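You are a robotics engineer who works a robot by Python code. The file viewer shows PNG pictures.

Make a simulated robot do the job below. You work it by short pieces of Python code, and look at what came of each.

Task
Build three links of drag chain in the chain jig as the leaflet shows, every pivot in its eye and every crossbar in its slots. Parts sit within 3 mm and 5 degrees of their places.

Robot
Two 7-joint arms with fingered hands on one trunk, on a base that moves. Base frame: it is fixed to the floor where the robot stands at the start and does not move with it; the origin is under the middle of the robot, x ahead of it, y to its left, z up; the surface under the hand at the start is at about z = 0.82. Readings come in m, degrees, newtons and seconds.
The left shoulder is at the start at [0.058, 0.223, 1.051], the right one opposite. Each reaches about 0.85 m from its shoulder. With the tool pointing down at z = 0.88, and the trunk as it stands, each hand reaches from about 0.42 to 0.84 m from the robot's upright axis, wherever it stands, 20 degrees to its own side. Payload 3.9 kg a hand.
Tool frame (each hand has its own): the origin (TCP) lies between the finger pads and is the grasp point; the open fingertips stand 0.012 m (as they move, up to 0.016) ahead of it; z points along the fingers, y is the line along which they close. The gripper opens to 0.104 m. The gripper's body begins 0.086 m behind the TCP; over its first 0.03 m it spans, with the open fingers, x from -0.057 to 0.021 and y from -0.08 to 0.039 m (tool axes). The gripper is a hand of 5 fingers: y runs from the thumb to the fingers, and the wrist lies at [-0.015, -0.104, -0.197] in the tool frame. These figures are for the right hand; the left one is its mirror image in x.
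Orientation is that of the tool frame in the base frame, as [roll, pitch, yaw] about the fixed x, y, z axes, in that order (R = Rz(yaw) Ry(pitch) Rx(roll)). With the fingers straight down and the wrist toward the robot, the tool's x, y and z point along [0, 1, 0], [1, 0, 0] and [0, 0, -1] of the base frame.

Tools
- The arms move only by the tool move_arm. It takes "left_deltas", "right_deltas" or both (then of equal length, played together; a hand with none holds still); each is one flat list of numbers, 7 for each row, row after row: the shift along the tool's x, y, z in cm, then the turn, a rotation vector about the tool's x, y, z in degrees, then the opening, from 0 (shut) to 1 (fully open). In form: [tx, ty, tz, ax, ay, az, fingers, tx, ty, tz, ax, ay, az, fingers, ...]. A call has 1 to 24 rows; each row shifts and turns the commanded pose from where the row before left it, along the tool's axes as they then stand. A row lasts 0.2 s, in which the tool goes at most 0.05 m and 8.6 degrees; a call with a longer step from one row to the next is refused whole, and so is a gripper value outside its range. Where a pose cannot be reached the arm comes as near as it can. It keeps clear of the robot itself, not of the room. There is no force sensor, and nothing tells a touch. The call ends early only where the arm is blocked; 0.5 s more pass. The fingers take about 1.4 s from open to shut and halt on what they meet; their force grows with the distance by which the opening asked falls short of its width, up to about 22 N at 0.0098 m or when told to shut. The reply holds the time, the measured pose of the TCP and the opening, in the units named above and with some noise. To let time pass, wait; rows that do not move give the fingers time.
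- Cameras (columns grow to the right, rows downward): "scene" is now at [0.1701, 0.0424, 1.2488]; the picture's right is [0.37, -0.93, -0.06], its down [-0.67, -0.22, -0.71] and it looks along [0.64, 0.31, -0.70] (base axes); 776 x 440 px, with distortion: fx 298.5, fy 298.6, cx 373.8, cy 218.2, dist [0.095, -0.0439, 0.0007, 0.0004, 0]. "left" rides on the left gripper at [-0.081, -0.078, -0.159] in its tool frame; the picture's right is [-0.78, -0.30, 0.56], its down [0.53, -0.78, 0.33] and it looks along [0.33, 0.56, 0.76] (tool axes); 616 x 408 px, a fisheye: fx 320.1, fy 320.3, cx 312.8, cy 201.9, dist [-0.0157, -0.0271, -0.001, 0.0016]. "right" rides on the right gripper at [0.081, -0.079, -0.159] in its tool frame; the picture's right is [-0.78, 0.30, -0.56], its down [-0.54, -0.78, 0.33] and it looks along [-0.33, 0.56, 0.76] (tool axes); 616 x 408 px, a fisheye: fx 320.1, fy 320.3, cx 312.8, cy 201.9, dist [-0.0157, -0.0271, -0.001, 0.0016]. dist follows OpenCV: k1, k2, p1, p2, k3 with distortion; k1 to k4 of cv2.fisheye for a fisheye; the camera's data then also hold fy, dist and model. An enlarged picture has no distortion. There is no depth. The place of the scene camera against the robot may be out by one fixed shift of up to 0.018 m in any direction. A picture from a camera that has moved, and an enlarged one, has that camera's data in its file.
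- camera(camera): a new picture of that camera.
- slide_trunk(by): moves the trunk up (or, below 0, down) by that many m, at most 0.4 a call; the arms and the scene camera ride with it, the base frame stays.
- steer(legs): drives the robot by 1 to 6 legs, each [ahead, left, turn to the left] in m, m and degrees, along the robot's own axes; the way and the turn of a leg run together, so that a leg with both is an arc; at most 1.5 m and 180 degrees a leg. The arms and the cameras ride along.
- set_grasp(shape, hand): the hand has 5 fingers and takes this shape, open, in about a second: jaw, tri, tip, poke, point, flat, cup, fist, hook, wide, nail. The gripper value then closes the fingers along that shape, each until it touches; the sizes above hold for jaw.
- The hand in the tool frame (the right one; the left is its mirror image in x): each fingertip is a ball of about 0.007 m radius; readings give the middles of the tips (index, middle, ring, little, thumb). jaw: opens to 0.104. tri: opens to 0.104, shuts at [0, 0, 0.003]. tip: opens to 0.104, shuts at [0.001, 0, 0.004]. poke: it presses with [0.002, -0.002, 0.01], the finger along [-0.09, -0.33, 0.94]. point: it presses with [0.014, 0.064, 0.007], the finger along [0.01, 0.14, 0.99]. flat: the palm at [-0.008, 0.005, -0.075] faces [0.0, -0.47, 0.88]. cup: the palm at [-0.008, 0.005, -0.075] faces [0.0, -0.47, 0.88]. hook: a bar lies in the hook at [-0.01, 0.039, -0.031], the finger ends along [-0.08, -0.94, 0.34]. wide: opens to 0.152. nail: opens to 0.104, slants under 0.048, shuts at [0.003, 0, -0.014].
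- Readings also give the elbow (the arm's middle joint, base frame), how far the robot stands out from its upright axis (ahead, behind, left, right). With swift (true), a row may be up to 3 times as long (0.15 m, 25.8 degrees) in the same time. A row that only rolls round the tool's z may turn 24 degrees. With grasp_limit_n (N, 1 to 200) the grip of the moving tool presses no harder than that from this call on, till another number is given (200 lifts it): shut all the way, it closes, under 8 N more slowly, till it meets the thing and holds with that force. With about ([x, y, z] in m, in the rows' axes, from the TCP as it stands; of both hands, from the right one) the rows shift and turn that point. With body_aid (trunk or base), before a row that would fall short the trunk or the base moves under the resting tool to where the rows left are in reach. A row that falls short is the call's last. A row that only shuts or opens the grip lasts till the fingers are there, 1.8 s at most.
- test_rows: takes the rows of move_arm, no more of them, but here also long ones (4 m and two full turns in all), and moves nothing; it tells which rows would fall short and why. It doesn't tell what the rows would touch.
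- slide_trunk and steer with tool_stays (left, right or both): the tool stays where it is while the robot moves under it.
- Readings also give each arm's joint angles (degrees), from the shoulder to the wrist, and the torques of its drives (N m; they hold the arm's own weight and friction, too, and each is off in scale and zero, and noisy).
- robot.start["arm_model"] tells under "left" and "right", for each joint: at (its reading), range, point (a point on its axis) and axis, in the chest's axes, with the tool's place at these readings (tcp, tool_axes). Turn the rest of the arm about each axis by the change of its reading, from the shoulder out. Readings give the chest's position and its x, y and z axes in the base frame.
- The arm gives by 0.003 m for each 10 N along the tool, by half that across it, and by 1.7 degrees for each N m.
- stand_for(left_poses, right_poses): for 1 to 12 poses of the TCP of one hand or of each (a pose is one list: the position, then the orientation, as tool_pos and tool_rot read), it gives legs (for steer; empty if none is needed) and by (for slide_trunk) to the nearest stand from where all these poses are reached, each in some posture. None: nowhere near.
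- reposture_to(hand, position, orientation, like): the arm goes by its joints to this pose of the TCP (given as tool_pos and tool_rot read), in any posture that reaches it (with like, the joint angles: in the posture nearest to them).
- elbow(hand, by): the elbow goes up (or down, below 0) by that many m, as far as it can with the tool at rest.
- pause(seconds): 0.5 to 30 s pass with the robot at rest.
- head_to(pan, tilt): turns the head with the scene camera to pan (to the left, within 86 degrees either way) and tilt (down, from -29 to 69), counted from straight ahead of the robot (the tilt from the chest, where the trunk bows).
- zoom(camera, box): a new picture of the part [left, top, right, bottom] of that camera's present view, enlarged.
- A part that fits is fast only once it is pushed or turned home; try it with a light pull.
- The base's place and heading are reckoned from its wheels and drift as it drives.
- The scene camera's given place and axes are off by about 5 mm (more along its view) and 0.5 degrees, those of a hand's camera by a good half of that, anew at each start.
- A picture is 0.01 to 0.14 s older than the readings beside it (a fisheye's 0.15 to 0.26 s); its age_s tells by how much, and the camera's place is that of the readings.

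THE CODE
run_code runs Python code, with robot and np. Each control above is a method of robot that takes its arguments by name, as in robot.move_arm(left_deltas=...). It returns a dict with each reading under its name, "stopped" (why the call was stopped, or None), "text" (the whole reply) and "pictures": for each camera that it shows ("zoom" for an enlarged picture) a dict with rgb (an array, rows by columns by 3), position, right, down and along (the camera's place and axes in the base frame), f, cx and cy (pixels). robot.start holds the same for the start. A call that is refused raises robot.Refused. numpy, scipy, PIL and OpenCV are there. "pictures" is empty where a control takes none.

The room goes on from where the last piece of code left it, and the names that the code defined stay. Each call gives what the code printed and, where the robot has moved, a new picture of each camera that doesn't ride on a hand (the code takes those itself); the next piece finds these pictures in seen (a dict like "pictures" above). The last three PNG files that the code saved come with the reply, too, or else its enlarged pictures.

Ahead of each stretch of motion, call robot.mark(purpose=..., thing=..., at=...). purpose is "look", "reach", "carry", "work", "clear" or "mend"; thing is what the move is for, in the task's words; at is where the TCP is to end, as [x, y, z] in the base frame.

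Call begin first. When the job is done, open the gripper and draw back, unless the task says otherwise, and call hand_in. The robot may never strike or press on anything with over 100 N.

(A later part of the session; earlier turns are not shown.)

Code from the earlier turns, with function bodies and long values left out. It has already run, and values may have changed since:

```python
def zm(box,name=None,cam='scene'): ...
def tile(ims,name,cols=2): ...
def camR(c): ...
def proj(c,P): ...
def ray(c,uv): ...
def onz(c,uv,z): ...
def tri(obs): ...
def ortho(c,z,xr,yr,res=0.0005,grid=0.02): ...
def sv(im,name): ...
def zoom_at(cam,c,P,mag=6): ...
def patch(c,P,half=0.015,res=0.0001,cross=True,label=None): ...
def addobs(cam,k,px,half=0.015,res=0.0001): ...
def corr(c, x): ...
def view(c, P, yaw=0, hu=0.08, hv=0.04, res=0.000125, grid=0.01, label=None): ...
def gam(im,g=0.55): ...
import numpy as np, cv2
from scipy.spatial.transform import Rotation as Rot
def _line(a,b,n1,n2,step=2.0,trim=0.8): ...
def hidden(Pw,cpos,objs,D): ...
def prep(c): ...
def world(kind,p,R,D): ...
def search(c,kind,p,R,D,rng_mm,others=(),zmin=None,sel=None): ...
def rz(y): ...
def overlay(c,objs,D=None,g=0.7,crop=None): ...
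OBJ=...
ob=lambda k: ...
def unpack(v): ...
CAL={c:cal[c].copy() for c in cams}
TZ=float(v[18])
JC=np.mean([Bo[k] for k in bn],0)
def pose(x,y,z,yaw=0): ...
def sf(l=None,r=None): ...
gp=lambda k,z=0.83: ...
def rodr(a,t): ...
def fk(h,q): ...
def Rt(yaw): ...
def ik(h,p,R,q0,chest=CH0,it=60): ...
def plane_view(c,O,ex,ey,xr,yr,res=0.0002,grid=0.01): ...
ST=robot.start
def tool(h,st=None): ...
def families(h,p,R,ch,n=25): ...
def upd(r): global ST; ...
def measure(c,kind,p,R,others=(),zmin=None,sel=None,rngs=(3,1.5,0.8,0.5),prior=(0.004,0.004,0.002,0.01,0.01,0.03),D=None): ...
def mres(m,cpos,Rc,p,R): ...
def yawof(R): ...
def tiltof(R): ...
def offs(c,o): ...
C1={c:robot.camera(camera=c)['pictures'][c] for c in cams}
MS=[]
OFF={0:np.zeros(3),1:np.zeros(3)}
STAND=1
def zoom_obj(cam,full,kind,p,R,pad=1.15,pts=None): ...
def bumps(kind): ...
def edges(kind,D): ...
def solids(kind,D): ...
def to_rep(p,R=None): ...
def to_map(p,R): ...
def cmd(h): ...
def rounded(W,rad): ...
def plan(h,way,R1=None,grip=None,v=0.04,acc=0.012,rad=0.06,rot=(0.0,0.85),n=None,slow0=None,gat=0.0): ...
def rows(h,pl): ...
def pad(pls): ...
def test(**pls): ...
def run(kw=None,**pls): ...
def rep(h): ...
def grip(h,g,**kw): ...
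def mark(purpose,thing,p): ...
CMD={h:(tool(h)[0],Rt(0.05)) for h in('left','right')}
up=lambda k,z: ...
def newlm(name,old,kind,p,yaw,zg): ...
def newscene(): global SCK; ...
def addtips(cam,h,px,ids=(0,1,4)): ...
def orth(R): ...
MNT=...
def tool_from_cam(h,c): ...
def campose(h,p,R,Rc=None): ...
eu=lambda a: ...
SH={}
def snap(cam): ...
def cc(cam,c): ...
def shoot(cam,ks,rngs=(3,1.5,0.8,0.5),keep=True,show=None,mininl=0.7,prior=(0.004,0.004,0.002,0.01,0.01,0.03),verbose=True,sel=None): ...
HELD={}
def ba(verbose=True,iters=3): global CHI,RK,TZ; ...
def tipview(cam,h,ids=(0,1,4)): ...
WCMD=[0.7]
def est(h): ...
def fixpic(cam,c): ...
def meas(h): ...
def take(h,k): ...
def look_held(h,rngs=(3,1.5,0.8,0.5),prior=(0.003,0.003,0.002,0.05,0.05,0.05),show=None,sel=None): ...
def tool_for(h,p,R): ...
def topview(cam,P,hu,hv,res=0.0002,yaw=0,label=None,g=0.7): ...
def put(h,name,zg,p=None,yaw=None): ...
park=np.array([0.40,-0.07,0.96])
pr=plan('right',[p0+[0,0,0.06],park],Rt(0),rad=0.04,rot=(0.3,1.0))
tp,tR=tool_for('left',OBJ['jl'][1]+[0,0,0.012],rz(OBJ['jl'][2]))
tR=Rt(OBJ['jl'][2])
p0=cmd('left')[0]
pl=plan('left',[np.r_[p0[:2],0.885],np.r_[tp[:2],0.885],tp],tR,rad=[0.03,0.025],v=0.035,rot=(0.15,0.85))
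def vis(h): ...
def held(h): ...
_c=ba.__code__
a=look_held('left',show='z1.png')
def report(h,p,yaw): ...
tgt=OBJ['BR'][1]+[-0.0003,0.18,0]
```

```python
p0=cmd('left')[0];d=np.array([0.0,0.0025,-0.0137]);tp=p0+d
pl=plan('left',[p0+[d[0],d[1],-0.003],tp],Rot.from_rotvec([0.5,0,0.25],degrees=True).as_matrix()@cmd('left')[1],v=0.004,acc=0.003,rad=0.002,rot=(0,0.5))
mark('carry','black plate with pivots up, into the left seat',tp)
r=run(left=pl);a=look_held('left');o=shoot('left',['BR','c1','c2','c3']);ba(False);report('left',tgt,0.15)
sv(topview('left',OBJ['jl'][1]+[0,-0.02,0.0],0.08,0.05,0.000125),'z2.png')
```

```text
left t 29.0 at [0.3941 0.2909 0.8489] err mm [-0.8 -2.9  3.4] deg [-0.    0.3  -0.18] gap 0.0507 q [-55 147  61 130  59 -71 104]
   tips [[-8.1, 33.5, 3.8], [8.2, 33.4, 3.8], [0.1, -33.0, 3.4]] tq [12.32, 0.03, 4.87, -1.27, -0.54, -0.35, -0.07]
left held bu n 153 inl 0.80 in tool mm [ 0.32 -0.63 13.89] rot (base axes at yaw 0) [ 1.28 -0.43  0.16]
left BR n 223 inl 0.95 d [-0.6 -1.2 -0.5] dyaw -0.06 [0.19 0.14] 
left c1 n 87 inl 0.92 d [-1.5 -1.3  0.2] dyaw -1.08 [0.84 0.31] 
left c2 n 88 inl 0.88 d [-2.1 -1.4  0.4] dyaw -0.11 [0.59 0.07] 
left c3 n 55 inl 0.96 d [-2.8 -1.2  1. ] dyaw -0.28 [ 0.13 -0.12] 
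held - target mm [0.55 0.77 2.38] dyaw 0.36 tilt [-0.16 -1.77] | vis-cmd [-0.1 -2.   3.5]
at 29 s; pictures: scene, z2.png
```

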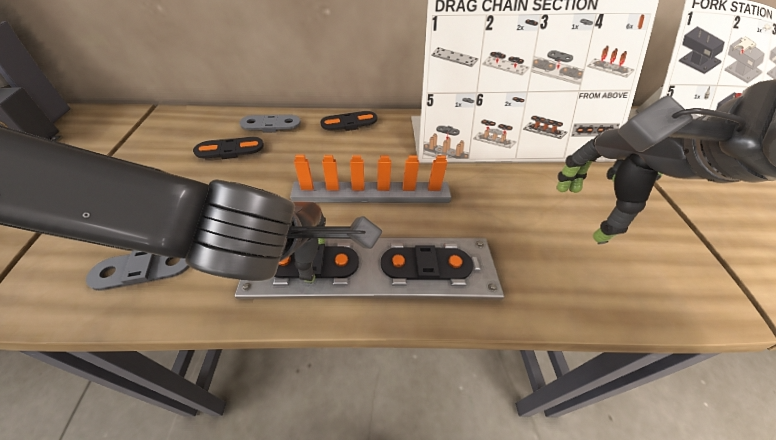

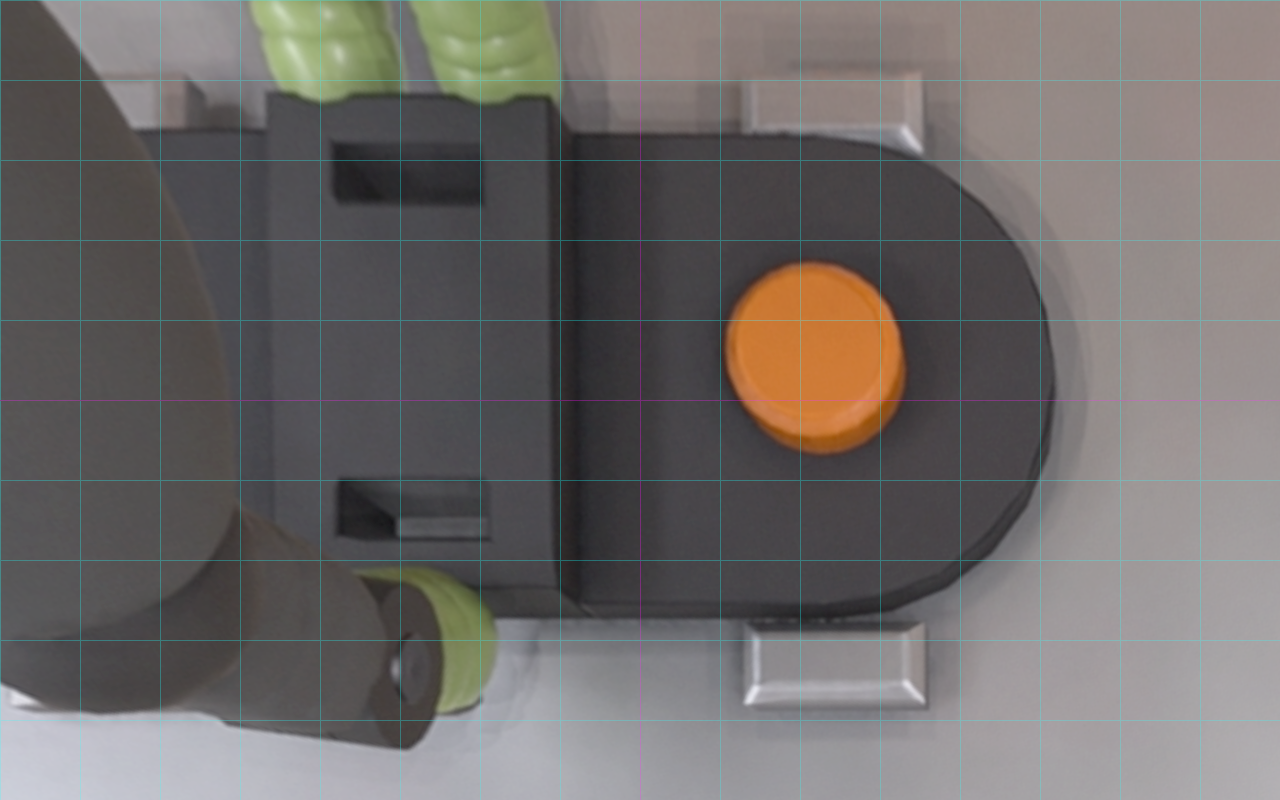

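```python
p0=cmd('left')[0];tp=p0+[-0.0005,-0.0011,0]
mark('carry','black plate with pivots up, into the left seat',tp)
r=run(left=plan('left',[tp],n=2));a=look_held('left');o=shoot('left',['BR','c1','c2','c3'],verbose=False);ba(False);report('left',tgt,0.15)
sv(topview('left',OBJ['jl'][1]+[0,-0.02,0.0],0.08,0.05,0.000125),'z2.png')
```

```text
left t 29.9 at [0.3941 0.2921 0.8465] err mm [-0.7 -1.3  2. ] deg [-0.    0.3  -0.08] gap 0.0508 q [-54 147  62 130  60 -72 104]
   tips [[-8.1, 33.5, 3.8], [8.2, 33.4, 3.8], [-1.0, -33.9, 2.5]] tq [12.68, 0.49, 5.9, -0.95, -0.84, -0.26, 0.03]
left held bu n 151 inl 0.82 in tool mm [ 0.23 -0.73 14.02] rot (base axes at yaw 0) [-0.02  0.16  0.33]
held - target mm [0.46 0.32 0.16] dyaw 0.62 tilt [ 0.49 -0.48] | vis-cmd [ 0.3 -1.2  1.4]
at 30 s; pictures: scene, z2.png
```

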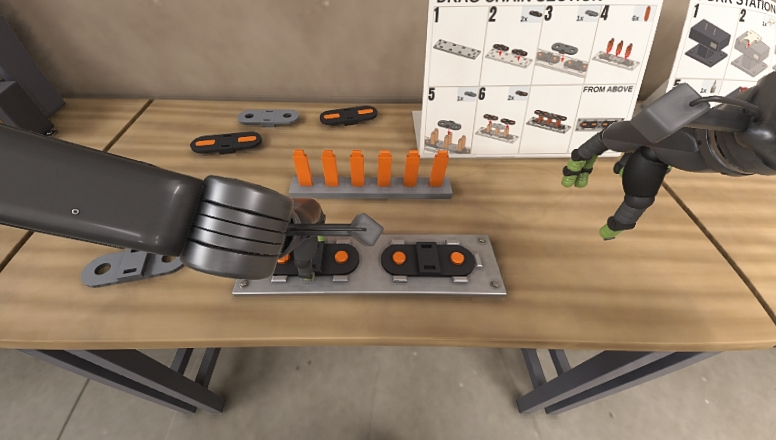

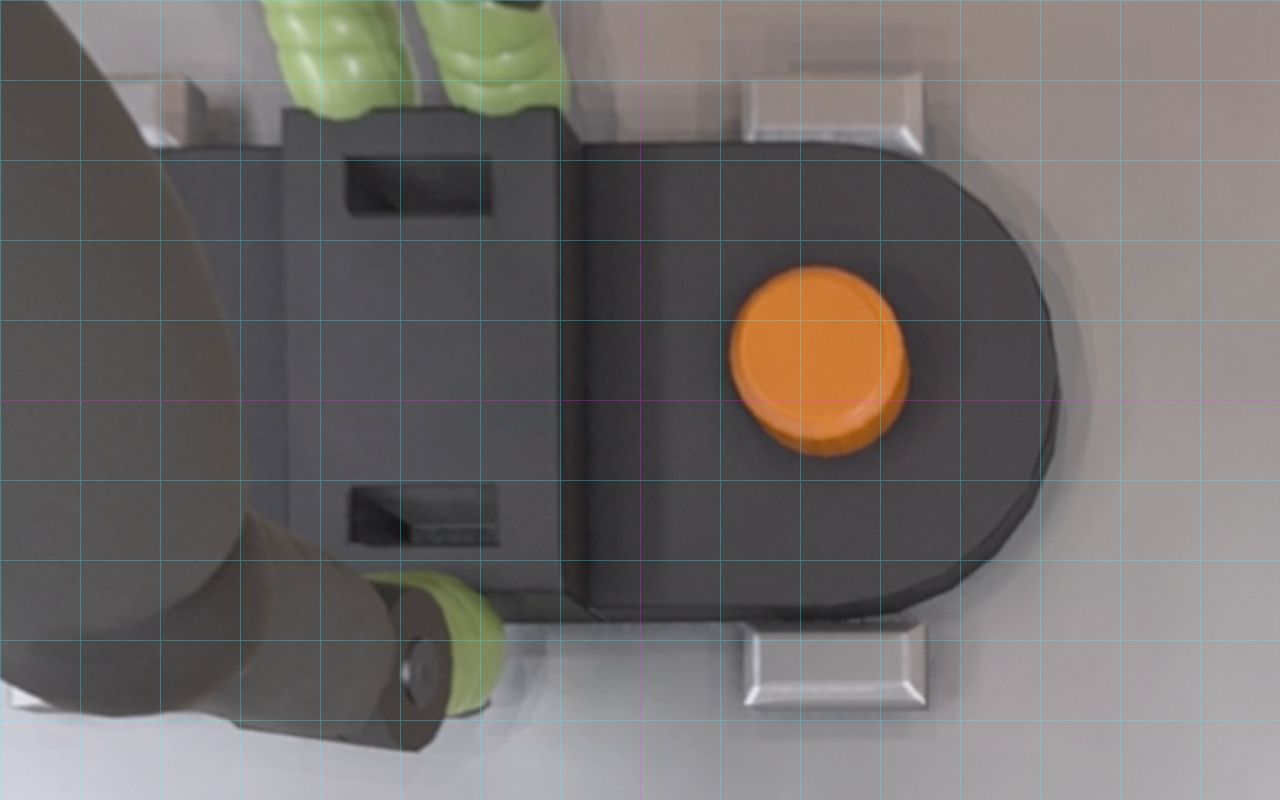

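```python
p0=cmd('left')[0]
mark('clear','black plate in the left seat',[0.42,0.34,1.0])
r=grip('left',0.68);put('left','BL','jig');OBJ['BL'][1][2]=OBJ['BR'][1][2]
CMD['left']=(to_rep(p0+[0.0002,-0.0012,0.0008]),CMD['left'][1])
for y in(0.201,0.111):
    test(left=plan('left',[[0.394,0.291,0.95],[0.394,y,0.95],[0.394,y,0.85]]))
print(ST['trunk travel left (down, up)'],ST['chest position'],ST['chest axes'])
ch=(np.array(ST['chest position']),np.array(ST['chest axes']).T)
for bx in(0,):
  for p in([0.42,0.34,1.0],[0.58,0.45,1.0],[0.64,0.454,0.97]):
    print(p)
    qa=ik('left',to_rep(p),Rt(0),ST['left_joint angles'],ch);print('  now',qa[0].round(),qa[2])
    for q,m,el in families('left',to_rep(p),Rt(0),ch,20): print('  ',q.round(0),round(m),el.round(2))
```

```text
left t 32.0 at [0.3941 0.2921 0.8465] err mm [-0.8 -1.2  2. ] deg [-0.    0.3  -0.08] gap 0.0695 q [-54 147  62 130  60 -72 104]
   tips [[-8.8, 42.0, 4.3], [8.7, 41.4, 3.9], [-0.4, -42.9, 3.0]] tq [13.21, 0.26, 5.77, -1.0, -0.74, -0.27, 0.0]
{'left': 10} left hand would fall short: row 5, 6, 7 (row 5: joint 2 at its end (1 is at the shoulder); short by 0.02 m and 0.0 degrees; another posture of the arm reaches the last pose; with body_aid the robot looks for a place from which the rows are in reach)
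left fingertips at the last pose, as now bent (base frame): [[0.436, 0.197, 0.846], [0.436, 0.215, 0.846], [0.387, 0.23, 0.905], [0.386, 0.241, 0.912], [0.351, 0.205, 0.847]]
{'left': 12} left hand would fall short: row 5, 6, 7, 8, 9, 11 (row 5: joint 2 at its end (1 is at the shoulder); short by 0.026 m and 0.0 degrees; another posture of the arm reaches the last pose; with body_aid the robot looks for a place from which the rows are in reach)
left fingertips at the last pose, as now bent (base frame): [[0.436, 0.107, 0.846], [0.436, 0.125, 0.846], [0.387, 0.139, 0.905], [0.386, 0.15, 0.912], [0.351, 0.115, 0.847]]
[-0.175, 0.216] [-0.0278, 0.1992, 1.0533] [[0.985, 0.0014, -0.1724], [-0.0013, 1.0, 0.0009], [0.1724, -0.0007, 0.985]]
[0.42, 0.34, 1.0]
  now [-33. 136.  66. 121.  87. -71.  77.] 10.624830775367997
   [ 131.   47.  -95.  121.  -99.   84. -105.] 23 [0.22 0.64 1.17]
   [129.  47. -94. 121.  81. -85.  75.] 23 [0.22 0.64 1.16]
   [-33. 136.  66. 121.  87. -71.  77.] 11 [0.19 0.63 1.22]
   [ -25.  140.   55.  121.  -89.   63. -103.] 7 [0.17 0.62 1.26]
[0.58, 0.45, 1.0]
  now [-42. 138.  59.  86.  93. -59.  42.] 9.498067742904965
   [104.  45. -69.  86.  68. -85.  38.] 30 [0.26 0.64 1.07]
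   [  79.   -9.   19.   86.  -19. -114.  -20.] 1 [0.32 0.38 0.95]
   [ 118.   46.  -91.   85. -102.   75. -139.] 33 [0.24 0.64 1.12]
   [-42. 138.  58.  86.  94. -59.  42.] 9 [0.22 0.63 1.2 ]
[0.64, 0.454, 0.97]
  now [-51. 144.  60.  70.  96. -55.  34.] 2.6066409762129297
   [-51. 144.  60.  70.  96. -55.  34.] 3 [0.26 0.6  1.17]
   [ 115.   39.  -94.   70. -101.   68. -147.] 25 [0.27 0.61 1.12]
   [  81.   -4.   17.   70.  -13. -101.  -15.] 14 [0.33 0.4  0.96]
   [114.  39. -93.  70.  79. -68.  33.] 47 [0.27 0.61 1.11]
at 32 s; pictures: scene
```

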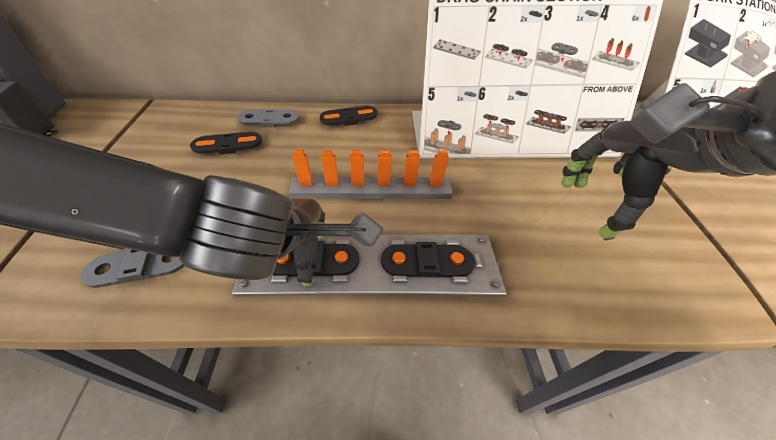

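```python
def jpath(h,qa,qb,ch,n=9):
    for t in np.linspace(0,1,n):
        q=np.array(qa)*(1-t)+np.array(qb)*t;p,R,pts,_=fk(h,q);print('  ',q.round(),(ch[0]+ch[1]@p).round(3),'tool z',(ch[1]@R)[:,2].round(2),'elbow',(ch[0]+ch[1]@pts[3]).round(2))
for A,B in(([0.42,0.34,1.0],[0.64,0.454,0.99]),([0.46,0.50,0.99],[0.64,0.454,0.99]),([0.50,0.58,0.99],[0.64,0.454,0.99])):
    qa=ik('left',to_rep(A),Rt(0),ST['left_joint angles'],ch)[0];qb=ik('left',to_rep(B),Rt(3.7),[114,39,-93,70,79,-68,33],ch)[0];print(A,B);jpath('left',qa,qb,ch)
sv(ortho(cc('left',C1['left']) if 0 else cc('scene',snap('scene')),TZ,(0.2,1.0),(0.3,1.3),0.001,0.05),'z1.png')
```

```text
[0.42, 0.34, 1.0] [0.64, 0.454, 0.99]
   [-33. 136.  66. 121.  87. -71.  77.] [0.42  0.344 1.   ] tool z [ 0.  0. -1.] elbow [0.19 0.63 1.22]
   [-15. 124.  46. 115.  85. -71.  72.] [0.455 0.496 1.053] tool z [ 0.12 -0.01 -0.99] elbow [0.11 0.68 1.22]
   [  3. 112.  27. 108.  84. -72.  67.] [0.445 0.628 1.063] tool z [ 0.19 -0.1  -0.98] elbow [0.04 0.72 1.18]
   [ 22.  99.   8. 101.  82. -72.  61.] [0.433 0.707 1.022] tool z [ 0.22 -0.24 -0.94] elbow [0.02 0.74 1.11]
   [ 40.  87. -11.  95.  81. -72.  56.] [0.451 0.718 0.957] tool z [ 0.2 -0.4 -0.9] elbow [0.04 0.75 1.04]
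   [ 58.  75. -30.  88.  79. -73.  51.] [0.499 0.67  0.908] tool z [ 0.11 -0.49 -0.86] elbow [0.09 0.73 1.  ]
   [ 77.  62. -49.  82.  78. -73.  46.] [0.556 0.588 0.896] tool z [ 0.   -0.47 -0.88] elbow [0.17 0.7  1.  ]
   [ 95.  50. -68.  75.  76. -73.  41.] [0.604 0.508 0.924] tool z [-0.06 -0.31 -0.95] elbow [0.24 0.66 1.04]
   [113.  38. -88.  68.  75. -73.  36.] [0.639 0.459 0.99 ] tool z [-0.  0. -1.] elbow [0.27 0.6  1.11]
[0.46, 0.5, 0.99] [0.64, 0.454, 0.99]
   [-25. 117.  49. 112.  88. -64.  47.] [0.459 0.504 0.99 ] tool z [ 0.  0. -1.] elbow [0.12 0.7  1.17]
   [ -8. 107.  32. 107.  87. -65.  46.] [0.454 0.616 1.001] tool z [ 0.06 -0.07 -1.  ] elbow [0.06 0.73 1.15]
   [  9.  97.  15. 101.  85. -66.  44.] [0.442 0.687 0.976] tool z [ 0.1  -0.19 -0.98] elbow [0.03 0.74 1.1 ]
   [ 27.  87.  -2.  96.  83. -67.  43.] [0.447 0.709 0.93 ] tool z [ 0.11 -0.33 -0.94] elbow [0.03 0.75 1.04]
   [ 44.  77. -19.  90.  82. -69.  42.] [0.478 0.682 0.887] tool z [ 0.08 -0.44 -0.89] elbow [0.07 0.74 0.99]
   [ 61.  67. -36.  85.  80. -70.  40.] [0.524 0.622 0.868] tool z [ 0.01 -0.48 -0.88] elbow [0.13 0.72 0.98]
   [ 79.  58. -53.  79.  78. -71.  39.] [0.571 0.551 0.879] tool z [-0.06 -0.43 -0.9 ] elbow [0.19 0.69 0.99]
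   [ 96.  48. -70.  74.  77. -72.  37.] [0.61  0.491 0.92 ] tool z [-0.07 -0.26 -0.96] elbow [0.25 0.65 1.04]
   [113.  38. -88.  68.  75. -73.  36.] [0.639 0.459 0.99 ] tool z [-0.  0. -1.] elbow [0.27 0.6  1.11]
[0.5, 0.58, 0.99] [0.64, 0.454, 0.99]
   [-27. 115.  46.  97.  94. -60.  29.] [0.499 0.584 0.99 ] tool z [ 0.  0. -1.] elbow [0.11 0.71 1.16]
   [-10. 106.  30.  94.  91. -62.  30.] [0.469 0.691 0.99 ] tool z [ 0.05 -0.07 -1.  ] elbow [0.06 0.73 1.13]
   [  8.  96.  13.  90.  89. -64.  31.] [0.444 0.749 0.954] tool z [ 0.07 -0.19 -0.98] elbow [0.03 0.75 1.09]
   [ 26.  86.  -4.  87.  87. -65.  32.] [0.446 0.755 0.901] tool z [ 0.08 -0.33 -0.94] elbow [0.04 0.75 1.03]
   [ 43.  76. -21.  83.  84. -67.  33.] [0.477 0.714 0.858] tool z [ 0.05 -0.44 -0.9 ] elbow [0.07 0.74 0.99]
   [ 61.  67. -37.  79.  82. -68.  33.] [0.526 0.643 0.844] tool z [-0.02 -0.48 -0.88] elbow [0.13 0.72 0.97]
   [ 78.  57. -54.  76.  80. -70.  34.] [0.574 0.564 0.864] tool z [-0.08 -0.42 -0.9 ] elbow [0.19 0.69 0.99]
   [ 96.  47. -71.  72.  77. -72.  35.] [0.613 0.498 0.913] tool z [-0.08 -0.25 -0.96] elbow [0.25 0.65 1.04]
   [113.  38. -88.  68.  75. -73.  36.] [0.639 0.459 0.99 ] tool z [-0.  0. -1.] elbow [0.27 0.6  1.11]
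at 32 s; pictures: z1.png
```

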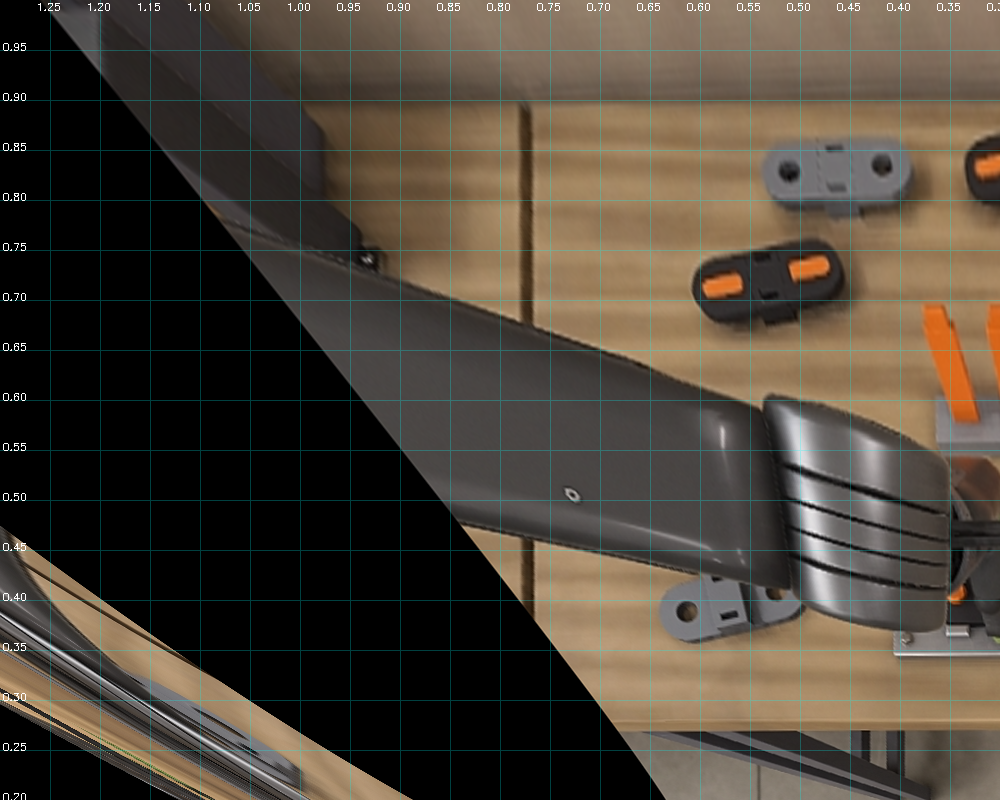

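```python
p0=cmd('left')[0];A=np.array([0.44,0.42,1.0])
pl=plan('left',[p0+[0,0,0.07],A],Rt(0),0.72,rad=0.05,gat=0.2);test(left=pl)
mark('clear','black plate in the left seat',A)
r=run(left=pl)
newscene();o=shoot('scene',['BL','BR','gD','sR','c3','c5','c6'],show='z1.png');o=shoot('left',['BL','c1','c2','gD','sL']);ba();print(OBJ['BL'],OBJ['BR'])
```

```text
{'left': 9} every row is in reach
left fingertips at the last pose, as now bent (base frame): [[0.481, 0.416, 0.996], [0.481, 0.434, 0.996], [0.432, 0.449, 1.055], [0.431, 0.46, 1.062], [0.396, 0.424, 0.997]]
left t 34.3 at [0.44   0.4207 0.9999] err mm [-0.1  1.4 -0.3] deg [-0.    0.4   0.28] gap 0.0733 q [-38 123  68 118  85 -74  62]
   tips [[-9.6, 44.0, 4.2], [9.6, 44.0, 4.8], [-0.3, -45.2, 3.7]] tq [11.15, 4.26, 6.69, -2.41, -0.78, 0.19, 0.02]
scene BL n 233 inl 0.91 d [ 0.8 -0.9  0.3] dyaw -0.15 [-0.    0.28] 
scene BR n 227 inl 0.95 d [ 0.1  0.  -0.2] dyaw -0.06 [-0.08  0.19] 
scene gD n 233 inl 0.91 d [-0.1 -0.1  0.1] dyaw -0.10 [-0.17  0.07] 
scene sR n 182 inl 0.84 d [ 0.9  0.2 -0.6] dyaw 0.03 [-0.02 -0.04] 
scene c3 n 55 inl 0.96 d [-0.5  0.2  0.4] dyaw 0.12 [ 0.1  -0.12] 
scene c5 n 88 inl 0.99 d [-0.7  0.2  0.8] dyaw -0.04 [-0.15  0.06] 
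scene c6 n 88 inl 1.00 d [ 0.3  0.  -0.3] dyaw 0.26 [ 0.13 -0.03] 
left BL n 181 inl 0.80 d [ 2.2 -1.5 -0.4] dyaw -0.01 [-0.23  0.29] 
left c1 n 55 inl 0.96 d [ 0.9 -0.8  0.2] dyaw 0.57 [-0.13  0.03] 
left c2 n 87 inl 0.97 d [ 1.1 -0.5 -0.1] dyaw 0.03 [-0.11 -0.14] 
left gD n 231 inl 0.92 d [ 1.7 -0.5  0.1] dyaw 0.03 [-0.18 -0.07] 
left sL n 92 inl 0.90 d [ 1.4 -0.4  0.1] dyaw -0.10 [-0.02  0.01] 
chi2 med/max 1.6 15.8 [] TZ 0.8202 RK 0.8363 off 1 [ 0.07 -3.96] -0.125
  cal {'left': ([-2.4, 0.4, -1.5], [0.17, -0.33, 0.07]), 'right': ([0.6, 1.5, -2.3], [0.18, -0.17, 0.21])}
['bu', array([0.3944, 0.2916, 0.8324]), 0.7115485222701015] ['bu', array([0.3941, 0.1115, 0.8324]), 0.074099891076704]
at 34 s; pictures: scene, z1.png
```

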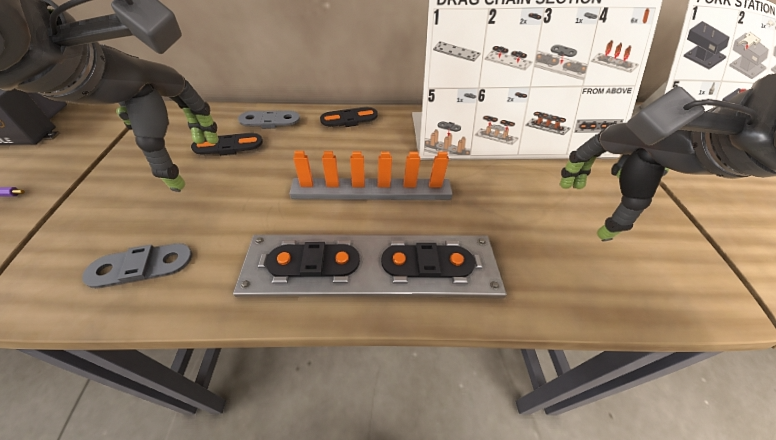

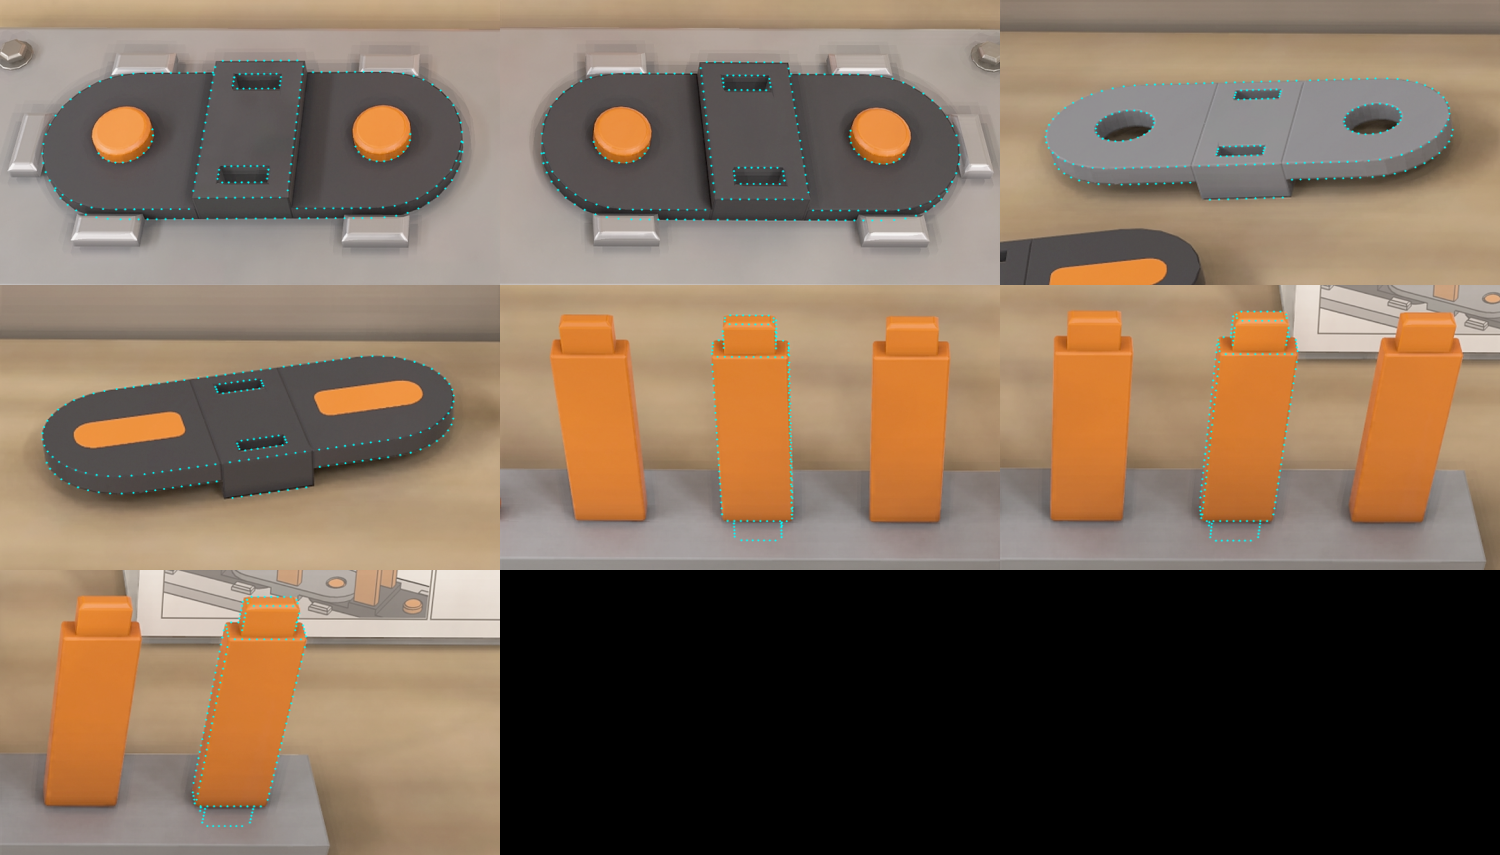

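```python
B=to_rep([0.62,0.454,1.0]);yaw=OBJ['gD'][2];RB=to_rep(JC,Rt(yaw))[1]
mark('reach','grey plate with its boss down',[0.62,0.454,1.0])
try:
    r=upd(robot.reposture_to(hand='left',position=[float(x) for x in B],orientation=[180,0,float(90+yaw-np.degrees(OFF[STAND][2]))],like=[110,42,-85,74,75,-72,36]))
    CMD['left']=(B,RB);rep('left');print(r['text'])
except robot.Refused as e: print('refused',e)
```

```text
left t 39.7 at [0.6205 0.4549 0.9995] err mm [ 1.   1.7 -0.9] deg [-0.21  0.09 -0.11] gap 0.0733 q [109  40 -79  74  70 -79  38]
   tips [[-9.6, 44.0, 4.2], [9.6, 44.0, 4.8], [-0.3, -45.2, 3.7]] tq [17.92, -1.49, 6.64, 0.57, -0.55, 0.46, 0.0]
t: 39.7
left_tool_pos: [0.6204, 0.4602, 0.9991]
left_tool_rot: [-179.9, 0.2, 93.7]
left_finger_gap: 0.0733
left_shape: tri
left_fingertips: [[-0.0096, 0.044, 0.0042], [0.0096, 0.044, 0.0048], [0.0253, -0.0066, -0.0549], [0.0363, -0.0076, -0.0618], [-0.0003, -0.0452, 0.0037]]
left_joint angles: [109.4, 39.8, -79.4, 73.9, 70.3, -78.9, 37.6]
left_joint torques: [17.92, -1.49, 6.64, 0.57, -0.55, 0.46, 0.0]
left_elbow: [0.2698, 0.6173, 1.1027]
right_tool_pos: [0.4005, -0.0668, 0.9608]
right_tool_rot: [-180.0, 0.1, 90.0]
right_finger_gap: 0.0705
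right_shape: tri
right_fingertips: [[0.0087, 0.0416, 0.0038], [-0.0082, 0.041, 0.0044], [-0.026, -0.0072, -0.0564], [-0.0366, -0.0076, -0.0621], [0.0004, -0.0425, 0.003]]
right_joint angles: [116.8, 70.9, -86.5, 128.5, -104.5, 82.3, -121.7]
right_joint torques: [9.97, -2.57, 5.76, -1.69, -0.52, -0.44, -0.06]
right_elbow: [0.1262, -0.3272, 1.0917]
trunk travel left (down, up): [-0.175, 0.216]
robot x, y, heading: [-0.0512, 0.1997, -0.0]
stands out: [0.741, 0.423, 0.489, 0.593]
chest position: [-0.0298, 0.1982, 1.0595]
chest axes: [[0.9861, 0.0014, -0.1659], [-0.0013, 1.0, 0.0005], [0.1659, -0.0002, 0.9861]]
head pan, tilt: [0.1, 40.0]
at 40 s; pictures: scene
```

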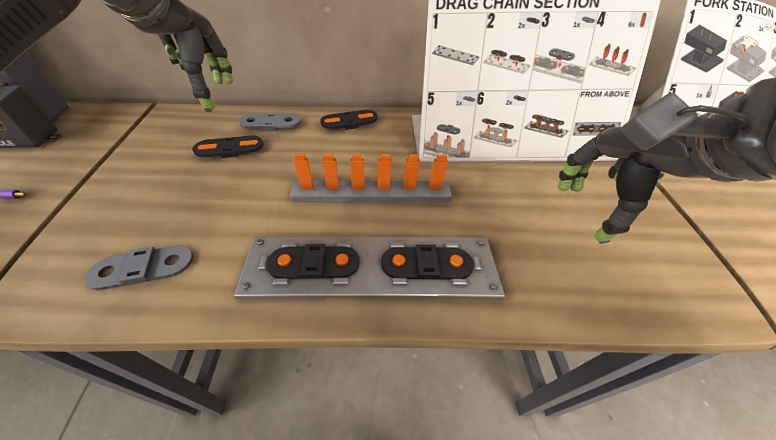

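```python
def drive(dx,dy=0.0):
    global STAND
    b0=np.array(ST['robot x, y, heading']);o=OFF[STAND].copy()
    r=upd(robot.steer(legs=[[dx,dy,0]]));b1=np.array(r['robot x, y, heading']);print('base',b0,b1)
    STAND+=1;OFF[STAND]=o
    for h in CMD:
        p,R=CMD[h];q=p+np.r_[b1[:2]-b0[:2],0];CMD[h]=(0.5*(q+tool(h)[0]),R);rep(h)
    newscene()
def sync(h): CMD[h]=(to_rep(vis(h)[0]),CMD[h][1])
o=shoot('left',['gD','sR','c1','c2','sL'],verbose=False);ba(False)
mark('reach','grey plate with its boss down',[0.76,0.454,1.0])
drive(0.14)
o=shoot('left',['gD','sR','sL'],rngs=(5,3,1.5,0.8,0.5),show='z1.png');o=shoot('right',['c6','c5','c4','c3'],rngs=(5,3,1.5,0.8,0.5));o=shoot('scene',['BL','BR','gU','gD','sR','c2','c4','c6'],rngs=(5,3,1.5,0.8,0.5));ba()
print(OBJ['gD'],vis('left')[0]-cmd('left')[0])
```

```text
left c2 n 14 inl 0.86 d [0.9 0.7 0.5] dyaw 0.31 [ 0.03 -0.33] DROPPED
left sL n 87 inl 0.64 d [-0.2  0.5 -0.4] dyaw 0.28 [-0.06 -0.05] DROPPED
base [-0.0512  0.1997 -0.    ] [ 0.0912  0.1993 -0.1   ]
left t 41.8 at [0.76   0.4538 0.9999] err mm [-1.5  0.4 -0. ] deg [-0.2  -0.01 -0.21] gap 0.0733 q [109  40 -79  74  70 -79  38]
   tips [[-9.6, 44.0, 4.2], [9.6, 44.0, 4.8], [-0.3, -45.2, 3.7]] tq [17.6, -1.93, 6.68, -0.12, -0.51, 0.59, -0.09]
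right t 41.8 at [ 0.5404 -0.0725  0.9605] err mm [-1.3 -1.1  0.3] deg [-0.1  -0.1  -0.16] gap 0.0705 q [ 117   71  -86  129 -104   82 -122]
   tips [[8.7, 41.6, 3.8], [-8.2, 41.0, 4.4], [0.4, -42.5, 3.0]] tq [10.0, -2.52, 5.17, -1.36, -0.69, -0.48, -0.06]
left gD n 224 inl 1.00 d [-1.1  0.3  0.7] dyaw 0.06 [-0.   -0.34] 
left sR n 178 inl 0.98 d [-1.3  0.1  1.1] dyaw -0.09 [-0.39 -0.12] 
left sL n 145 inl 0.85 d [-1.4  0.2  1.2] dyaw -0.05 [-0.58  0.13] 
right c6 n 87 inl 0.93 d [-0.1 -1.2  0.3] dyaw -0.04 [0.01 0.13] 
right c5 n 85 inl 0.92 d [-0.1 -1.3  0.5] dyaw -0.05 [-0.07  0.03] 
right c4 n 85 inl 0.93 d [-0.1 -1.6  0.7] dyaw 0.36 [-0.08  0.12] 
right c3 n 86 inl 0.97 d [-0.  -1.1  0.4] dyaw 0.45 [-0.1   0.13] 
scene BL n 230 inl 0.88 d [ 0.3 -0.1  0.4] dyaw 0.06 [-0.48  0.17] 
scene BR n 228 inl 0.85 d [ 0.7 -0.1 -0.3] dyaw 0.05 [-0.48  0.33] 
scene gU n 263 inl 0.92 d [-0.1 -0.8  1.4] dyaw 0.07 [-0.02  0.14] 
scene gD n 232 inl 0.90 d [0.1 0.3 0.3] dyaw 0.03 [-0.15  0.02] 
scene sR n 183 inl 0.93 d [ 1.5  0.6 -0.6] dyaw 0.05 [-0.03 -0.03] 
scene c2 n 88 inl 0.98 d [-0.2  0.   1. ] dyaw 0.05 [ 0.02 -0.07] 
scene c4 n 55 inl 0.96 d [0.6 0.1 0.3] dyaw 0.07 [0.03 0.1 ] 
scene c6 n 73 inl 1.00 d [ 1.7 -0.1 -1.2] dyaw 0.19 [ 0.1  -0.05] 
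chi2 med/max 1.7 111.6 [('left@39.7', 'gD', 112), ('left@39.7', 'sR', 41), ('left@39.7', 'c1', 94)] TZ 0.8203 RK 0.8363 off 2 [ 0.87 -3.17] -0.159
  cal {'left': ([-2.3, 0.3, -1.8], [0.14, -0.33, 0.08]), 'right': ([0.7, 1.5, -2.3], [0.17, -0.2, 0.18])}
['gd', array([0.807 , 0.4541, 0.8203]), 3.678895687311025] [-0.0003 -0.0003 -0.0012]
at 42 s; pictures: scene, z1.png
```

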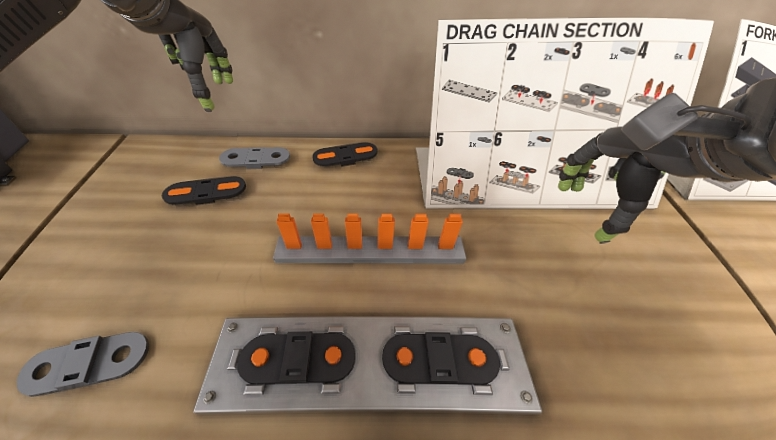

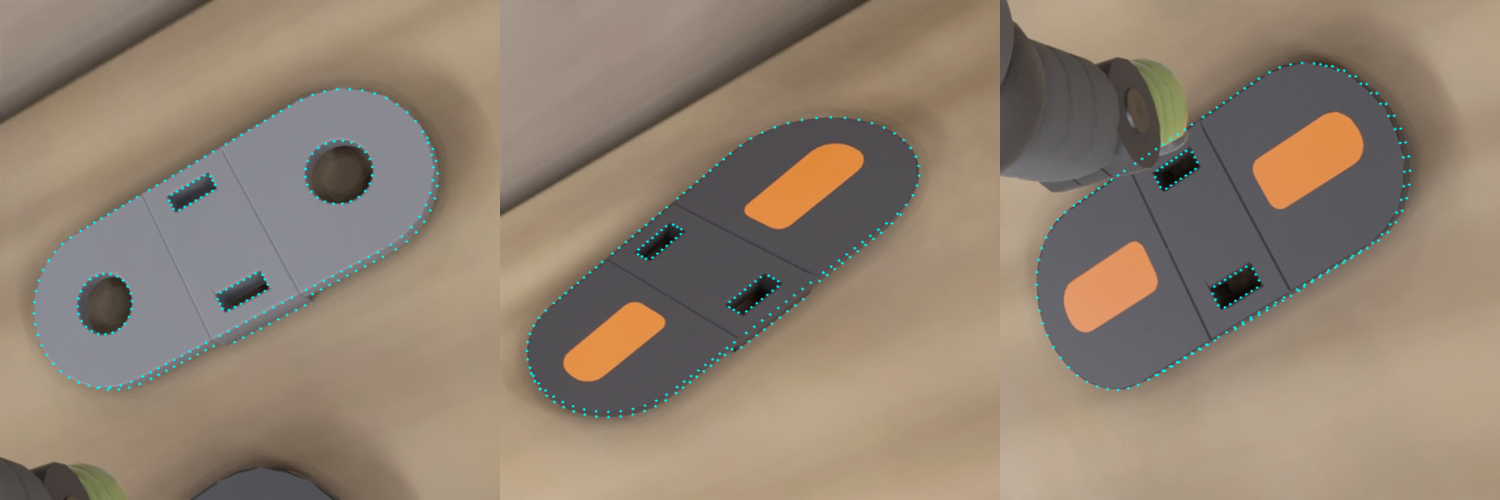

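```python
MS[:]=[m for m in MS if m['shot']!='left@39.7'];ba();sync('left')
gz=TZ+0.0134;tp=up('gD',gz)
pl=plan('left',[up('gD',0.90),tp],Rt(OBJ['gD'][2]),rad=0.05,v=0.035,acc=0.009);test(left=pl)
mark('reach','grey plate with its boss down',tp)
r=run(left=pl);o=shoot('left',['gD','sR'],show='z1.png');ba(False)
p,R=vis('left');print('plate in tool',R.T@(OBJ['gD'][1]-p)*1000)
```

```text
chi2 med/max 1.7 16.0 [] TZ 0.8203 RK 0.8364 off 2 [ 1.03 -3.19] -0.151
  cal {'left': ([-2.4, 0.3, -1.6], [0.15, -0.32, 0.06]), 'right': ([0.6, 1.5, -2.4], [0.18, -0.2, 0.18])}
{'left': 9} every row is in reach
left fingertips at the last pose, as now bent (base frame): [[0.851, 0.452, 0.831], [0.85, 0.47, 0.831], [0.798, 0.483, 0.89], [0.796, 0.494, 0.897], [0.762, 0.455, 0.832]]
left t 44.0 at [0.8073 0.4539 0.8345] err mm [ 0.1 -0.6  1.6] deg [-0.21  0.09 -0.25] gap 0.0733 q [ 93  36 -82  65  62 -61  38]
   tips [[-9.6, 44.0, 4.2], [9.6, 44.0, 4.8], [-0.3, -45.2, 3.7]] tq [19.5, 0.44, 6.66, 0.86, -0.41, 0.45, -0.06]
left gD n 157 inl 0.95 d [ 0.7  0.6 -0.4] dyaw -0.00 [ 0.01 -0.2 ] 
left sR n 178 inl 0.94 d [ 0.6  0.5 -0.2] dyaw -0.09 [-0.25 -0.34] 
plate in tool [ 0.7875  0.6294 14.3771]
at 44 s; pictures: scene, z1.png
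```

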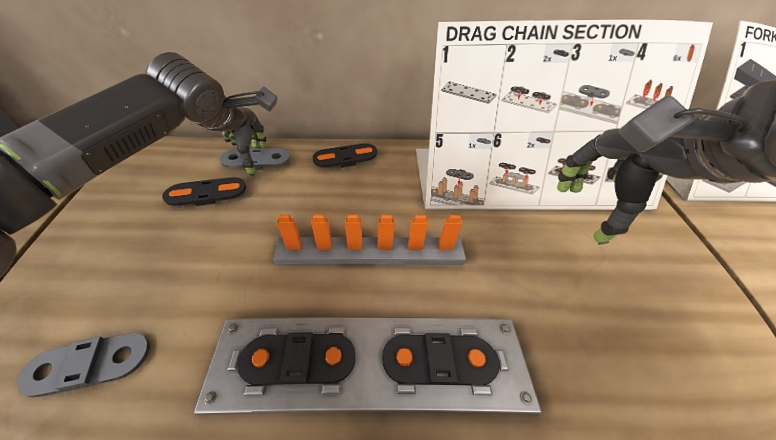

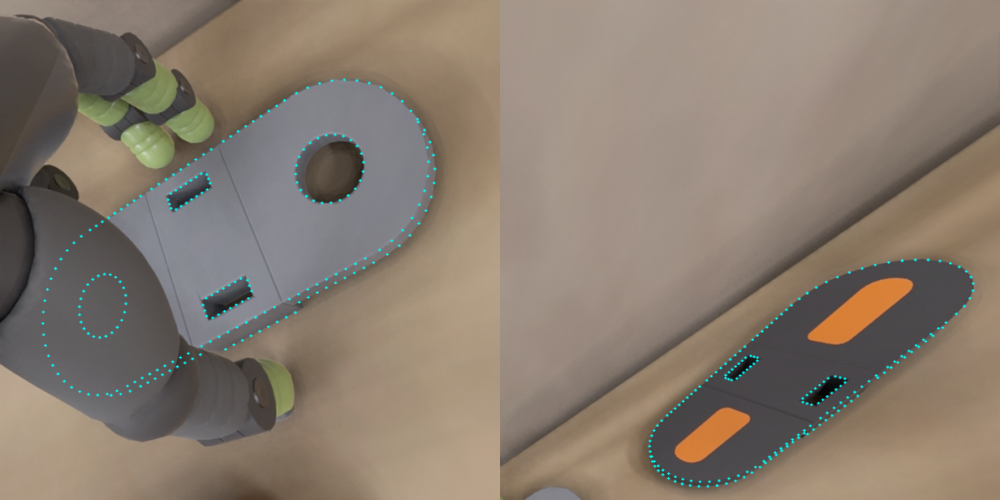

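```python
def take(h,k):
    kind,p,R=ob(k);q,Q=vis(h);HELD[h]=[kind,Q.T@(p-q),Q.T@R];OBJ.pop(k)
take('left','gD')
r=grip('left',0.45);a=look_held('left')
p0=cmd('left')[0];A=np.array([0.72,0.44,0.955])
pl=plan('left',[p0+[0,0,0.07],A],Rt(0),rad=0.05,v=0.035,acc=0.01,rot=(0.3,1))
mark('carry','grey plate with its boss down, to the middle of the chain jig',[0.58,0.44,0.955])
r=run(left=pl);b=look_held('left')
drive(-0.14);c=look_held('left')
o=shoot('left',['c1','c2','c3','sR'],rngs=(5,3,1.5,0.8,0.5));o=shoot('right',['BR','c6','c5'],rngs=(5,3,1.5,0.8,0.5));o=shoot('scene',['BL','BR','gU','sR','c2','c4','c6'],rngs=(5,3,1.5,0.8,0.5));ba()
tile([a,c],'z1.png')
```

```text
left t 45.4 at [0.8072 0.4539 0.8348] err mm [ 0.2 -0.5  2.1] deg [-0.21  0.09 -0.25] gap 0.0495 q [ 93  36 -82  65  62 -61  38]
   tips [[-8.7, 34.2, 3.7], [9.2, 33.6, 3.9], [-0.4, -32.2, 2.4]] tq [19.25, -0.7, 6.51, 0.89, -0.4, 0.43, -0.02]
left held gd n 139 inl 0.93 in tool mm [ 0.68  1.09 14.74] rot (base axes at yaw 0) [ 0.31 -0.21  0.35]
left t 47.5 at [0.7204 0.4406 0.9557] err mm [0.8 1.1 1.5] deg [-0.    0.2   0.15] gap 0.0505 q [106  47 -80  89  69 -77  44]
   tips [[-7.0, 33.5, 4.3], [7.9, 33.1, 3.7], [0.0, -33.5, 2.8]] tq [17.16, -1.48, 7.9, -0.17, -0.47, 0.41, -0.08]
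left held gd n 140 inl 0.90 in tool mm [ 0.39  0.43 14.87] rot (base axes at yaw 0) [-0.7  -0.44  0.27]
base [ 0.0911  0.1993 -0.1   ] [-0.0497  0.1966  0.2   ]
left t 49.3 at [0.5784 0.4417 0.9567] err mm [-0.5  2.7  1.1] deg [-0.    0.1   0.25] gap 0.0504 q [106  47 -80  89  69 -77  43]
   tips [[-8.3, 34.1, 4.1], [7.5, 34.0, 4.1], [-1.2, -33.3, 3.3]] tq [16.0, -1.97, 7.43, -0.17, -0.61, 0.57, -0.07]
right t 49.3 at [ 0.4009 -0.071   0.9617] err mm [-0.2  1.8  0.9] deg [-0.1  -0.1   0.04] gap 0.0705 q [ 117   71  -86  129 -104   83 -122]
   tips [[8.7, 41.6, 3.8], [-8.2, 41.0, 4.4], [0.4, -42.5, 3.0]] tq [9.4, -3.28, 5.21, -1.73, -0.67, -0.51, -0.09]
left held gd n 140 inl 0.91 in tool mm [-0.17  0.57 15.  ] rot (base axes at yaw 0) [-0.9  -0.23  1.47]
left c1 n 88 inl 0.86 d [-2.2  1.1  1.7] dyaw 0.59 [ 0.13 -0.24] 
left c2 n 85 inl 0.72 d [-1.5  0.7  0.2] dyaw -0.76 [-0.07 -0.36] 
left c3 n 85 inl 0.78 d [-1.3  0.3  0. ] dyaw -0.76 [-0.33 -0.17] 
left sR n 183 inl 0.97 d [-0.6  1.1  1.9] dyaw 0.09 [-0.21  0.02] 
right BR n 222 inl 0.91 d [-1.1  0.   1.4] dyaw 0.21 [-0.5   0.17] 
right c6 n 88 inl 0.98 d [-1.3  0.1  2.4] dyaw 0.01 [-0.38 -0.04] 
right c5 n 87 inl 0.98 d [-0.4  0.6  1.3] dyaw -0.03 [-0.1   0.05] 
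scene BL n 227 inl 0.95 d [-1.1  0.6  0.4] dyaw -0.01 [0.07 0.22] 
scene BR n 226 inl 0.93 d [-0.4  0.6 -0.1] dyaw -0.04 [0.04 0.25] 
scene gU n 264 inl 0.94 d [-1.7 -0.1  0.8] dyaw 0.04 [-0.17  0.1 ] 
scene sR n 184 inl 0.86 d [ 0.3  1.4 -0.7] dyaw 0.13 [-0.06 -0.07] 
scene c2 n 88 inl 0.97 d [-2.3  0.6  1.4] dyaw -0.06 [-0.17 -0.12] 
scene c4 n 54 inl 0.98 d [-0.2  0.7 -0.2] dyaw -0.12 [-0.04  0.14] 
scene c6 n 74 inl 1.00 d [-0.2  0.9 -0.3] dyaw -0.22 [ 0.03 -0.01] 
chi2 med/max 1.8 17.0 [] TZ 0.8204 RK 0.8365 off 3 [ 3.21 -3.75] -0.26
  cal {'left': ([-2.4, 0.2, -1.5], [0.12, -0.3, 0.06]), 'right': ([0.6, 1.5, -2.3], [0.16, -0.21, 0.17])}
at 49 s; pictures: scene, z1.png
```

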